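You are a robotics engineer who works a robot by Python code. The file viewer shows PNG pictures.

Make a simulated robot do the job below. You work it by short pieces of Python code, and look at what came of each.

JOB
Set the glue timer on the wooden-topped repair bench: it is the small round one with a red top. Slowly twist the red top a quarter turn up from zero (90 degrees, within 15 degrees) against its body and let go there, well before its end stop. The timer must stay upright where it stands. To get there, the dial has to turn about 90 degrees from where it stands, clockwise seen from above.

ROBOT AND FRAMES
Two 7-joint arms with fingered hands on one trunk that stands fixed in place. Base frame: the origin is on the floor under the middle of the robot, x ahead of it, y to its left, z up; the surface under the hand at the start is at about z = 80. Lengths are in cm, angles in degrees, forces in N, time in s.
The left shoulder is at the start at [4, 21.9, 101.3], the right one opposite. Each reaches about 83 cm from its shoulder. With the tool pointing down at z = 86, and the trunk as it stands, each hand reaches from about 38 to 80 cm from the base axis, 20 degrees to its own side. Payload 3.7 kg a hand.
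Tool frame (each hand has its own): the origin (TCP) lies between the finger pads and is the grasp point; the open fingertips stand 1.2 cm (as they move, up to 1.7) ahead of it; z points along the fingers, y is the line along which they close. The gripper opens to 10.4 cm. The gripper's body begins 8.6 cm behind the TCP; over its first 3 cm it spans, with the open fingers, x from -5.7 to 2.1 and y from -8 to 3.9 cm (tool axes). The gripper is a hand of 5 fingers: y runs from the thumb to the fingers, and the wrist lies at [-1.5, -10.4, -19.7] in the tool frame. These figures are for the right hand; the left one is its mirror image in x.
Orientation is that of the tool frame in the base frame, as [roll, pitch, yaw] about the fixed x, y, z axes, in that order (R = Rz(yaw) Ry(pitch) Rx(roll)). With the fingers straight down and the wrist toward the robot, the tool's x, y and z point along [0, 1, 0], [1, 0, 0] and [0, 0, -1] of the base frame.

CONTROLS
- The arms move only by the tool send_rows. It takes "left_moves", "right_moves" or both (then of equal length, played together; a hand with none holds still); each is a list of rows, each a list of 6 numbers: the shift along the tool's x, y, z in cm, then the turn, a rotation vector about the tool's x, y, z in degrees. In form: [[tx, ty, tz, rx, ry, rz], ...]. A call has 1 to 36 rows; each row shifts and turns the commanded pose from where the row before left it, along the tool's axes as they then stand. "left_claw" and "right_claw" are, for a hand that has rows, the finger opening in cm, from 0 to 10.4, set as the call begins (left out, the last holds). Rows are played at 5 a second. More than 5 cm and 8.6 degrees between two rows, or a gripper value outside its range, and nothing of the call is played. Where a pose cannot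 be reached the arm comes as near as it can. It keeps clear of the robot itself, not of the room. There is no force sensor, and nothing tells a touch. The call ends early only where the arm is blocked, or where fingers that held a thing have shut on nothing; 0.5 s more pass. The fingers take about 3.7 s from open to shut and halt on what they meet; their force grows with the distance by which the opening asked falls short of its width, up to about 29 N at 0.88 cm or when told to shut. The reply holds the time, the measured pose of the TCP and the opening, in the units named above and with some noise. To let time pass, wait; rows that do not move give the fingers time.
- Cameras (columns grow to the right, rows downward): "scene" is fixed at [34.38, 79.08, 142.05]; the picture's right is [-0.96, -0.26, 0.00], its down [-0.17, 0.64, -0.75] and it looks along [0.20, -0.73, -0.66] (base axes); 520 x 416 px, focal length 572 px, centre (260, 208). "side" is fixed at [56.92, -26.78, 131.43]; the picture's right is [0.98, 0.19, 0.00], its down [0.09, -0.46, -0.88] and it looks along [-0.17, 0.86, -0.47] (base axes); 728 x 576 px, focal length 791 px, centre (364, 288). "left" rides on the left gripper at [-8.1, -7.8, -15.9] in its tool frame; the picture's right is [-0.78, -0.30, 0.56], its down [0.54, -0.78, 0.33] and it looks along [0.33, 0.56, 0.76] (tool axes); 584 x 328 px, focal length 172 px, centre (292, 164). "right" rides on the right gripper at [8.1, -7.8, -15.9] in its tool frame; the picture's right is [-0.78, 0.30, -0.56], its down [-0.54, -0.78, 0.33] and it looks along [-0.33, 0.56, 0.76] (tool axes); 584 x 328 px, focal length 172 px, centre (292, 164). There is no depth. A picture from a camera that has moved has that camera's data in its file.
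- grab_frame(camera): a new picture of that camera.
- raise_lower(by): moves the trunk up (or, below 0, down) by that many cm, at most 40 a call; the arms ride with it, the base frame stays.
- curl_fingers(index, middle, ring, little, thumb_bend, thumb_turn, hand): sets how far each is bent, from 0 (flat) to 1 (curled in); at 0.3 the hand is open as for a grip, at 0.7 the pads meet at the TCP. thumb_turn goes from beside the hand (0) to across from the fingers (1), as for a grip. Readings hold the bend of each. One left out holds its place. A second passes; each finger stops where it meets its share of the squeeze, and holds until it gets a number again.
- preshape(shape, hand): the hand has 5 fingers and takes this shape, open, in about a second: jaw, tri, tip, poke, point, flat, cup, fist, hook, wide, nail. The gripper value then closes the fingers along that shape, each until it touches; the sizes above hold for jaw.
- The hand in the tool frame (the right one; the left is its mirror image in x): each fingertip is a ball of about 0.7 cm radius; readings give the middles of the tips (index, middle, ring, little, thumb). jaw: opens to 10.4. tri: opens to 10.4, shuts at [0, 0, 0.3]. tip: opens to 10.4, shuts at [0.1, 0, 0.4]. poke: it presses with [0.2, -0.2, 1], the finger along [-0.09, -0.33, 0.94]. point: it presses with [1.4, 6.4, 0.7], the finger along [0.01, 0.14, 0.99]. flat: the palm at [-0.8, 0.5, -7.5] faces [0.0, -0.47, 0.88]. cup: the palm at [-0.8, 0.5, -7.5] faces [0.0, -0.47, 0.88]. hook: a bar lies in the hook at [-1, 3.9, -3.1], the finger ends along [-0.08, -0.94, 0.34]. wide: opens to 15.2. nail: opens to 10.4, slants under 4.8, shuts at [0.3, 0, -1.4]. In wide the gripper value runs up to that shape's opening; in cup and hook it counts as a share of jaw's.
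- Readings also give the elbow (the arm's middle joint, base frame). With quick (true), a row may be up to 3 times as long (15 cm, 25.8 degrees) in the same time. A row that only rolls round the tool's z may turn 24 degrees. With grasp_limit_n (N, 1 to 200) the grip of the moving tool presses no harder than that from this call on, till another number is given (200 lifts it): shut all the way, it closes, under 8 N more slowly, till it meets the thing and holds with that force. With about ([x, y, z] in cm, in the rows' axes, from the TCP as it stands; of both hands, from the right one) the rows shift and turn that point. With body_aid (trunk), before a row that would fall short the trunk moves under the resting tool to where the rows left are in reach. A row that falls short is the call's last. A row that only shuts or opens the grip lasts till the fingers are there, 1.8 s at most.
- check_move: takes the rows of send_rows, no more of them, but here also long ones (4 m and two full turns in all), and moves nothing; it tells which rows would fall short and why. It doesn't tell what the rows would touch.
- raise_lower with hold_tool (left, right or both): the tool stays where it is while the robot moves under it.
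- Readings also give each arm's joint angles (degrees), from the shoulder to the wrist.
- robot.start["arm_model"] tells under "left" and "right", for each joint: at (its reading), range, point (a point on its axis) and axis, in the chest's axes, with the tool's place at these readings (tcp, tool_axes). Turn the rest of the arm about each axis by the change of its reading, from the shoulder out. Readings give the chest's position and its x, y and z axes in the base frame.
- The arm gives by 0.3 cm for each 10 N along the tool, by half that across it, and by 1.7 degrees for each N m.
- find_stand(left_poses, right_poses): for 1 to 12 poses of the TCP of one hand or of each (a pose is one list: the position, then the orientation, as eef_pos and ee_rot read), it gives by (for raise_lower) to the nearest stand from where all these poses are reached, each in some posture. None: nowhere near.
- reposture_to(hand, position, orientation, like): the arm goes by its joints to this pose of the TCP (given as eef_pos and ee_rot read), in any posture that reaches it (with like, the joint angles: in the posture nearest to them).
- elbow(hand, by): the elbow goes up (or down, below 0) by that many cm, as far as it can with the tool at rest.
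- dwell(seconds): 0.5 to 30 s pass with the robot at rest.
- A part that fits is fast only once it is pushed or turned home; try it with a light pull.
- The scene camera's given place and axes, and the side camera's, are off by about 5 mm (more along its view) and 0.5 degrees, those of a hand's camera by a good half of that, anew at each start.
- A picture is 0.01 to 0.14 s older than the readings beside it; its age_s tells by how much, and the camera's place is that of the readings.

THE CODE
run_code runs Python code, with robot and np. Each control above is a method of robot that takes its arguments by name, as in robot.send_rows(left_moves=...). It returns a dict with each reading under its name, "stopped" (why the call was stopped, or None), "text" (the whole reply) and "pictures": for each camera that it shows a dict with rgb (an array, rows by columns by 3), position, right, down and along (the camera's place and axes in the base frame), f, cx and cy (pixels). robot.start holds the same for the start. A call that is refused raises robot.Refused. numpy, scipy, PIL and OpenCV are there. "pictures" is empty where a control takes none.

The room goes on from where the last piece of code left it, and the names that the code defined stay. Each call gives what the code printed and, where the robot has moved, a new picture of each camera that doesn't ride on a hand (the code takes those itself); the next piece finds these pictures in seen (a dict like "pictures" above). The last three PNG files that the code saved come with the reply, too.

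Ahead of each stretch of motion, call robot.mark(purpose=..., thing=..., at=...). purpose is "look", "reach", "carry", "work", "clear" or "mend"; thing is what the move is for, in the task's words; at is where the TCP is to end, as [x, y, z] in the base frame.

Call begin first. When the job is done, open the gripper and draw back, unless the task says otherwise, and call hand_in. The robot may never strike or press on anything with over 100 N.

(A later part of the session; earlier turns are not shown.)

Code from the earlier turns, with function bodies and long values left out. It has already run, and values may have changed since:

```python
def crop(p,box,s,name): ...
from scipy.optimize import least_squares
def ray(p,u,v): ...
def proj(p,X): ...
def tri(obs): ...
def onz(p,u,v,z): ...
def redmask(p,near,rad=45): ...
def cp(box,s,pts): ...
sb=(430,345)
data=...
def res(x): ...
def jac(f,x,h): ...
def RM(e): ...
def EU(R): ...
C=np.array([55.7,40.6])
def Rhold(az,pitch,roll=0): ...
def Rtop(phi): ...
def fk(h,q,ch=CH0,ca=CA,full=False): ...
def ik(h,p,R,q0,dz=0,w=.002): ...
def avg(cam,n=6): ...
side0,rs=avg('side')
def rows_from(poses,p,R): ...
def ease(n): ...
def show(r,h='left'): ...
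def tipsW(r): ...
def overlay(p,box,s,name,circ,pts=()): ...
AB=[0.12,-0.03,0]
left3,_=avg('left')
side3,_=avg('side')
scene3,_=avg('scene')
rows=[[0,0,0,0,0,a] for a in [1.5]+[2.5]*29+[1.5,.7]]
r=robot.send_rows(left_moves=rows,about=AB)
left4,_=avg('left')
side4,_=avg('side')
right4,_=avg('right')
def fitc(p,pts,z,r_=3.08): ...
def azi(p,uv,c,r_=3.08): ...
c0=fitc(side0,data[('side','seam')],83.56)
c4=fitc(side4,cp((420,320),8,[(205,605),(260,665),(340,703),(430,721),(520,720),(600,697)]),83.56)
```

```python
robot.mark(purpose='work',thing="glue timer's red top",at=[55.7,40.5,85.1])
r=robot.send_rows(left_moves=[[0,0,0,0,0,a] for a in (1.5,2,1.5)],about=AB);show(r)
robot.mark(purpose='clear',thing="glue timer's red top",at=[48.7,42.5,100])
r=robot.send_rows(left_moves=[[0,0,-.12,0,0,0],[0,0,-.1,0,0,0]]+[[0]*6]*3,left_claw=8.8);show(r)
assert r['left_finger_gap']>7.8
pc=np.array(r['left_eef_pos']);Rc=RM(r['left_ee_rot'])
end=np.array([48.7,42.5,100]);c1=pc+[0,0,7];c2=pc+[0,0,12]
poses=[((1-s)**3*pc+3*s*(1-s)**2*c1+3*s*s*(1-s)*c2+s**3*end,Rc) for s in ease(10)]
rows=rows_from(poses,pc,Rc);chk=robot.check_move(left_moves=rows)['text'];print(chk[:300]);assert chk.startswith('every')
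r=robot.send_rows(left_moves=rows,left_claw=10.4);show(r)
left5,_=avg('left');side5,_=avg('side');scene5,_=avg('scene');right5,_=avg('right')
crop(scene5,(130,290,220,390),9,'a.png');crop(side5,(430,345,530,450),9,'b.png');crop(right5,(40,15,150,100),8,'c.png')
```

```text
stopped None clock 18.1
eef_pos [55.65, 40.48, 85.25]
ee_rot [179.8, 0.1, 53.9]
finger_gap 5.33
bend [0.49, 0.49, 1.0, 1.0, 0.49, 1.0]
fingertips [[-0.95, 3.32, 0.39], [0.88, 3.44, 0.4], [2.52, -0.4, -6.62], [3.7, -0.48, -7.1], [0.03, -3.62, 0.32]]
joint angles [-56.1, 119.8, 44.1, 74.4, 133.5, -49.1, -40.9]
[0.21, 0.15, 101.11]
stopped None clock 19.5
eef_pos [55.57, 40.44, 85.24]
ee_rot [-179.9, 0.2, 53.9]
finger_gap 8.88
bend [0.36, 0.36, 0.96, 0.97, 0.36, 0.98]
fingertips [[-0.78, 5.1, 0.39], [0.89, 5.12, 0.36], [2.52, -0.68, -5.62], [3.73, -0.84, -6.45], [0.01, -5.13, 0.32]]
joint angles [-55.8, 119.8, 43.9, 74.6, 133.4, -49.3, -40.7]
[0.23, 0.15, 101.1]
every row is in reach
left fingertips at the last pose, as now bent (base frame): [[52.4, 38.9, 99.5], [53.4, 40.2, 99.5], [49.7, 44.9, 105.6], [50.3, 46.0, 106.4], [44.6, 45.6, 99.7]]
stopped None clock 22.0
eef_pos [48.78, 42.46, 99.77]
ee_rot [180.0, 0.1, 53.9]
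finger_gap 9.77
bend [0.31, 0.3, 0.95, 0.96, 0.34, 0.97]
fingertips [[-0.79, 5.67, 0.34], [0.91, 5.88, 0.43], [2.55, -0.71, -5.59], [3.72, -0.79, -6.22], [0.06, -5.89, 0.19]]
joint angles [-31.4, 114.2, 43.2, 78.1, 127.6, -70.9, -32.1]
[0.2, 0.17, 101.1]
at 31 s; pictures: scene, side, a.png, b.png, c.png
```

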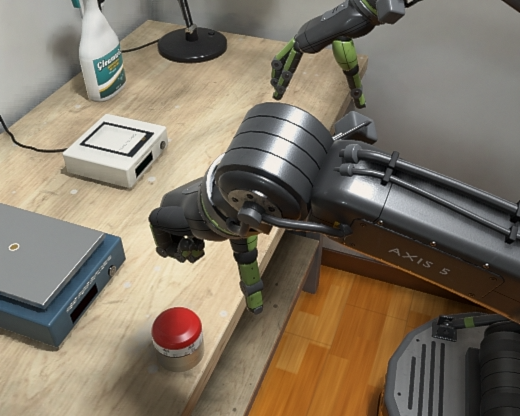

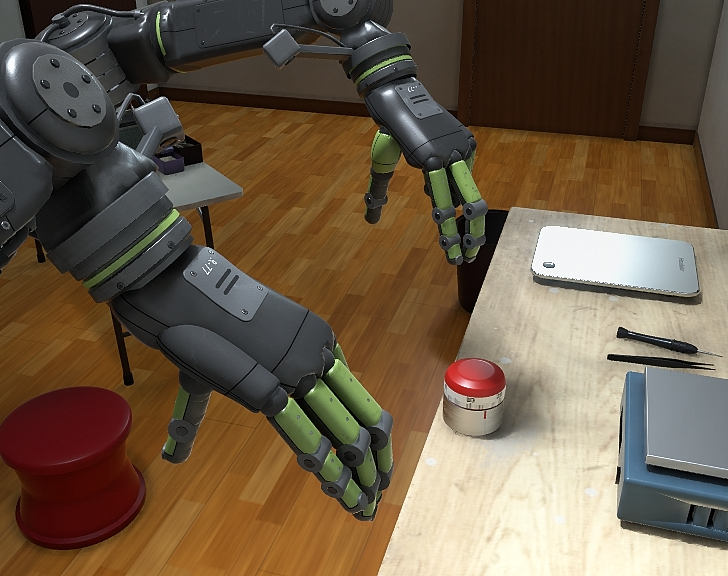

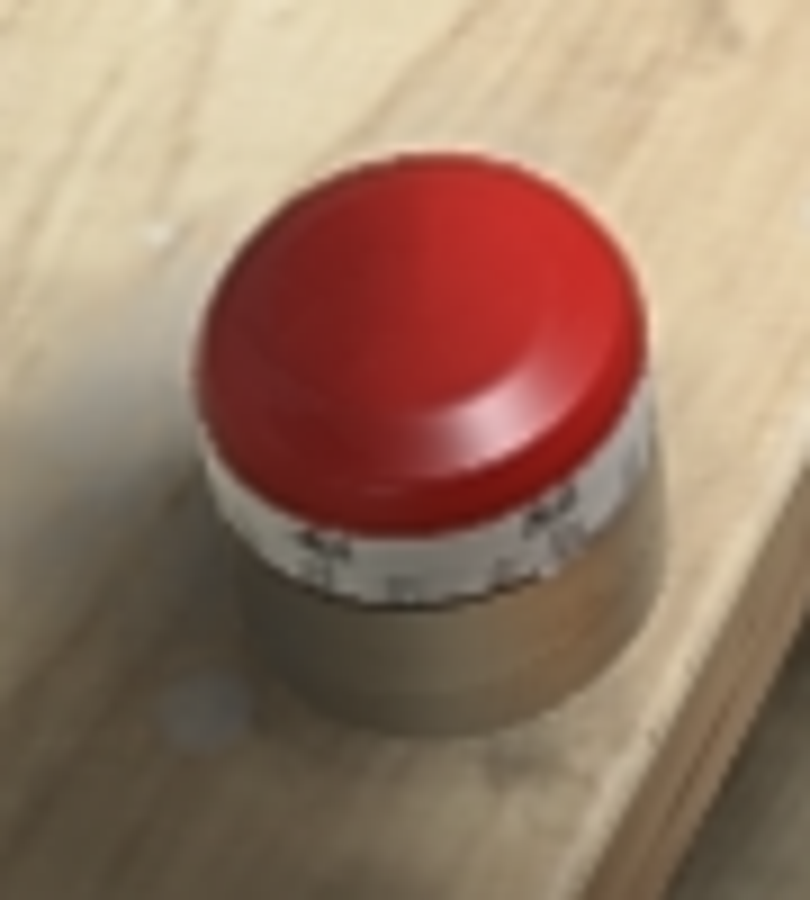

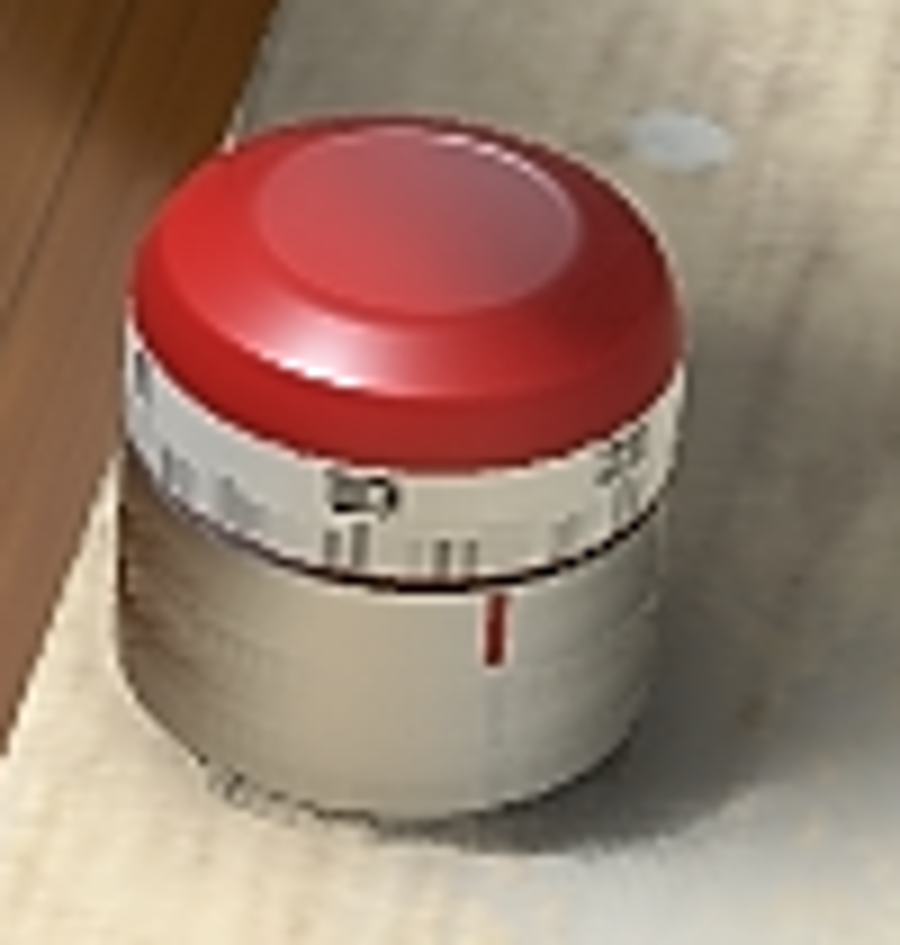

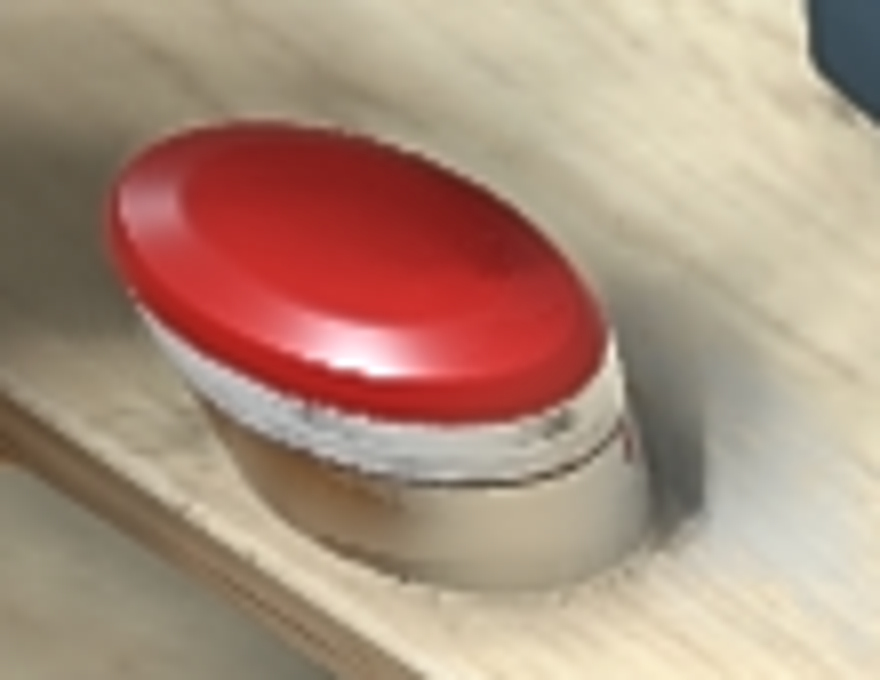

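```python
c5=fitc(side5,cp(sb,9,[(130,455),(185,515),(270,562),(380,586),(480,588),(580,565),(650,520)]),83.56)
print(c5,c5-c0,[azi(side5,uv,c5) for uv in cp(sb,9,[(496,630),(362,495),(622,458)])])
side6=robot.grab_frame(camera='side')['pictures']['side'];crop(side6,(430,345,530,450),9,'b.png')
```

```text
[55.26 40.59] [-0.21 -0.19] [(np.float64(-64.7), np.float64(82.96)), (np.float64(-94.7), np.float64(84.78)), (np.float64(-35.4), np.float64(84.75))]
at 33 s; pictures: b.png
```

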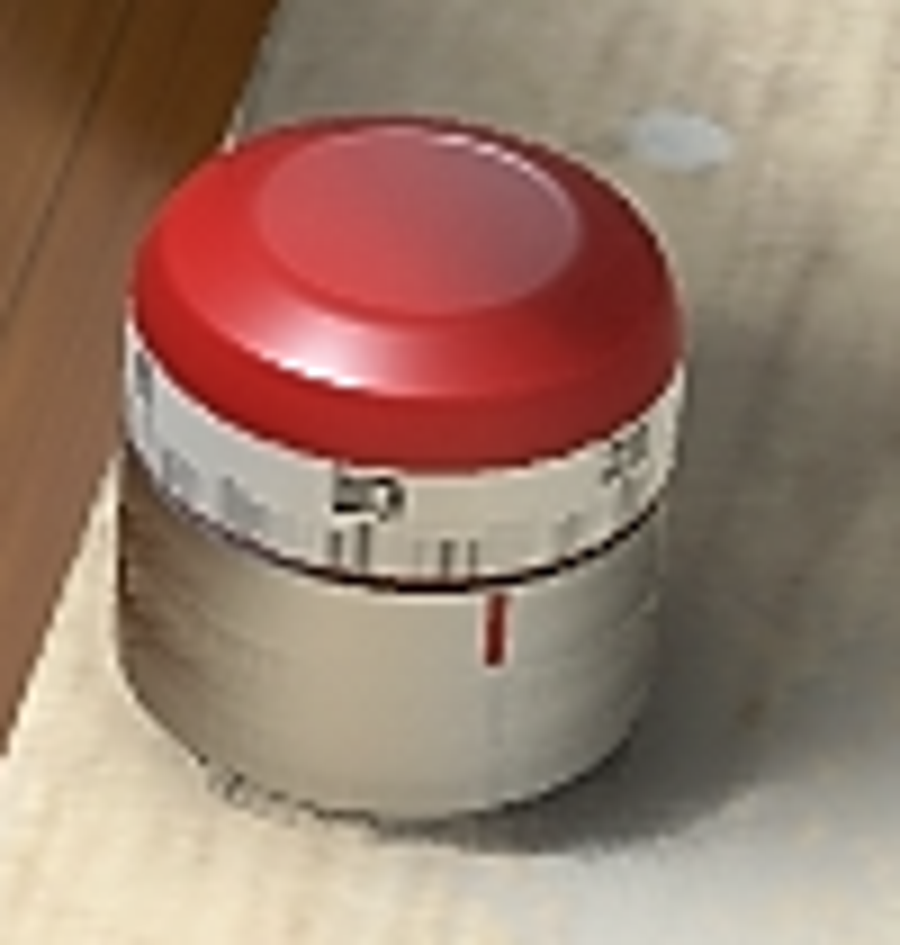

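Request:
hand_in()

```text
Handed in.
```

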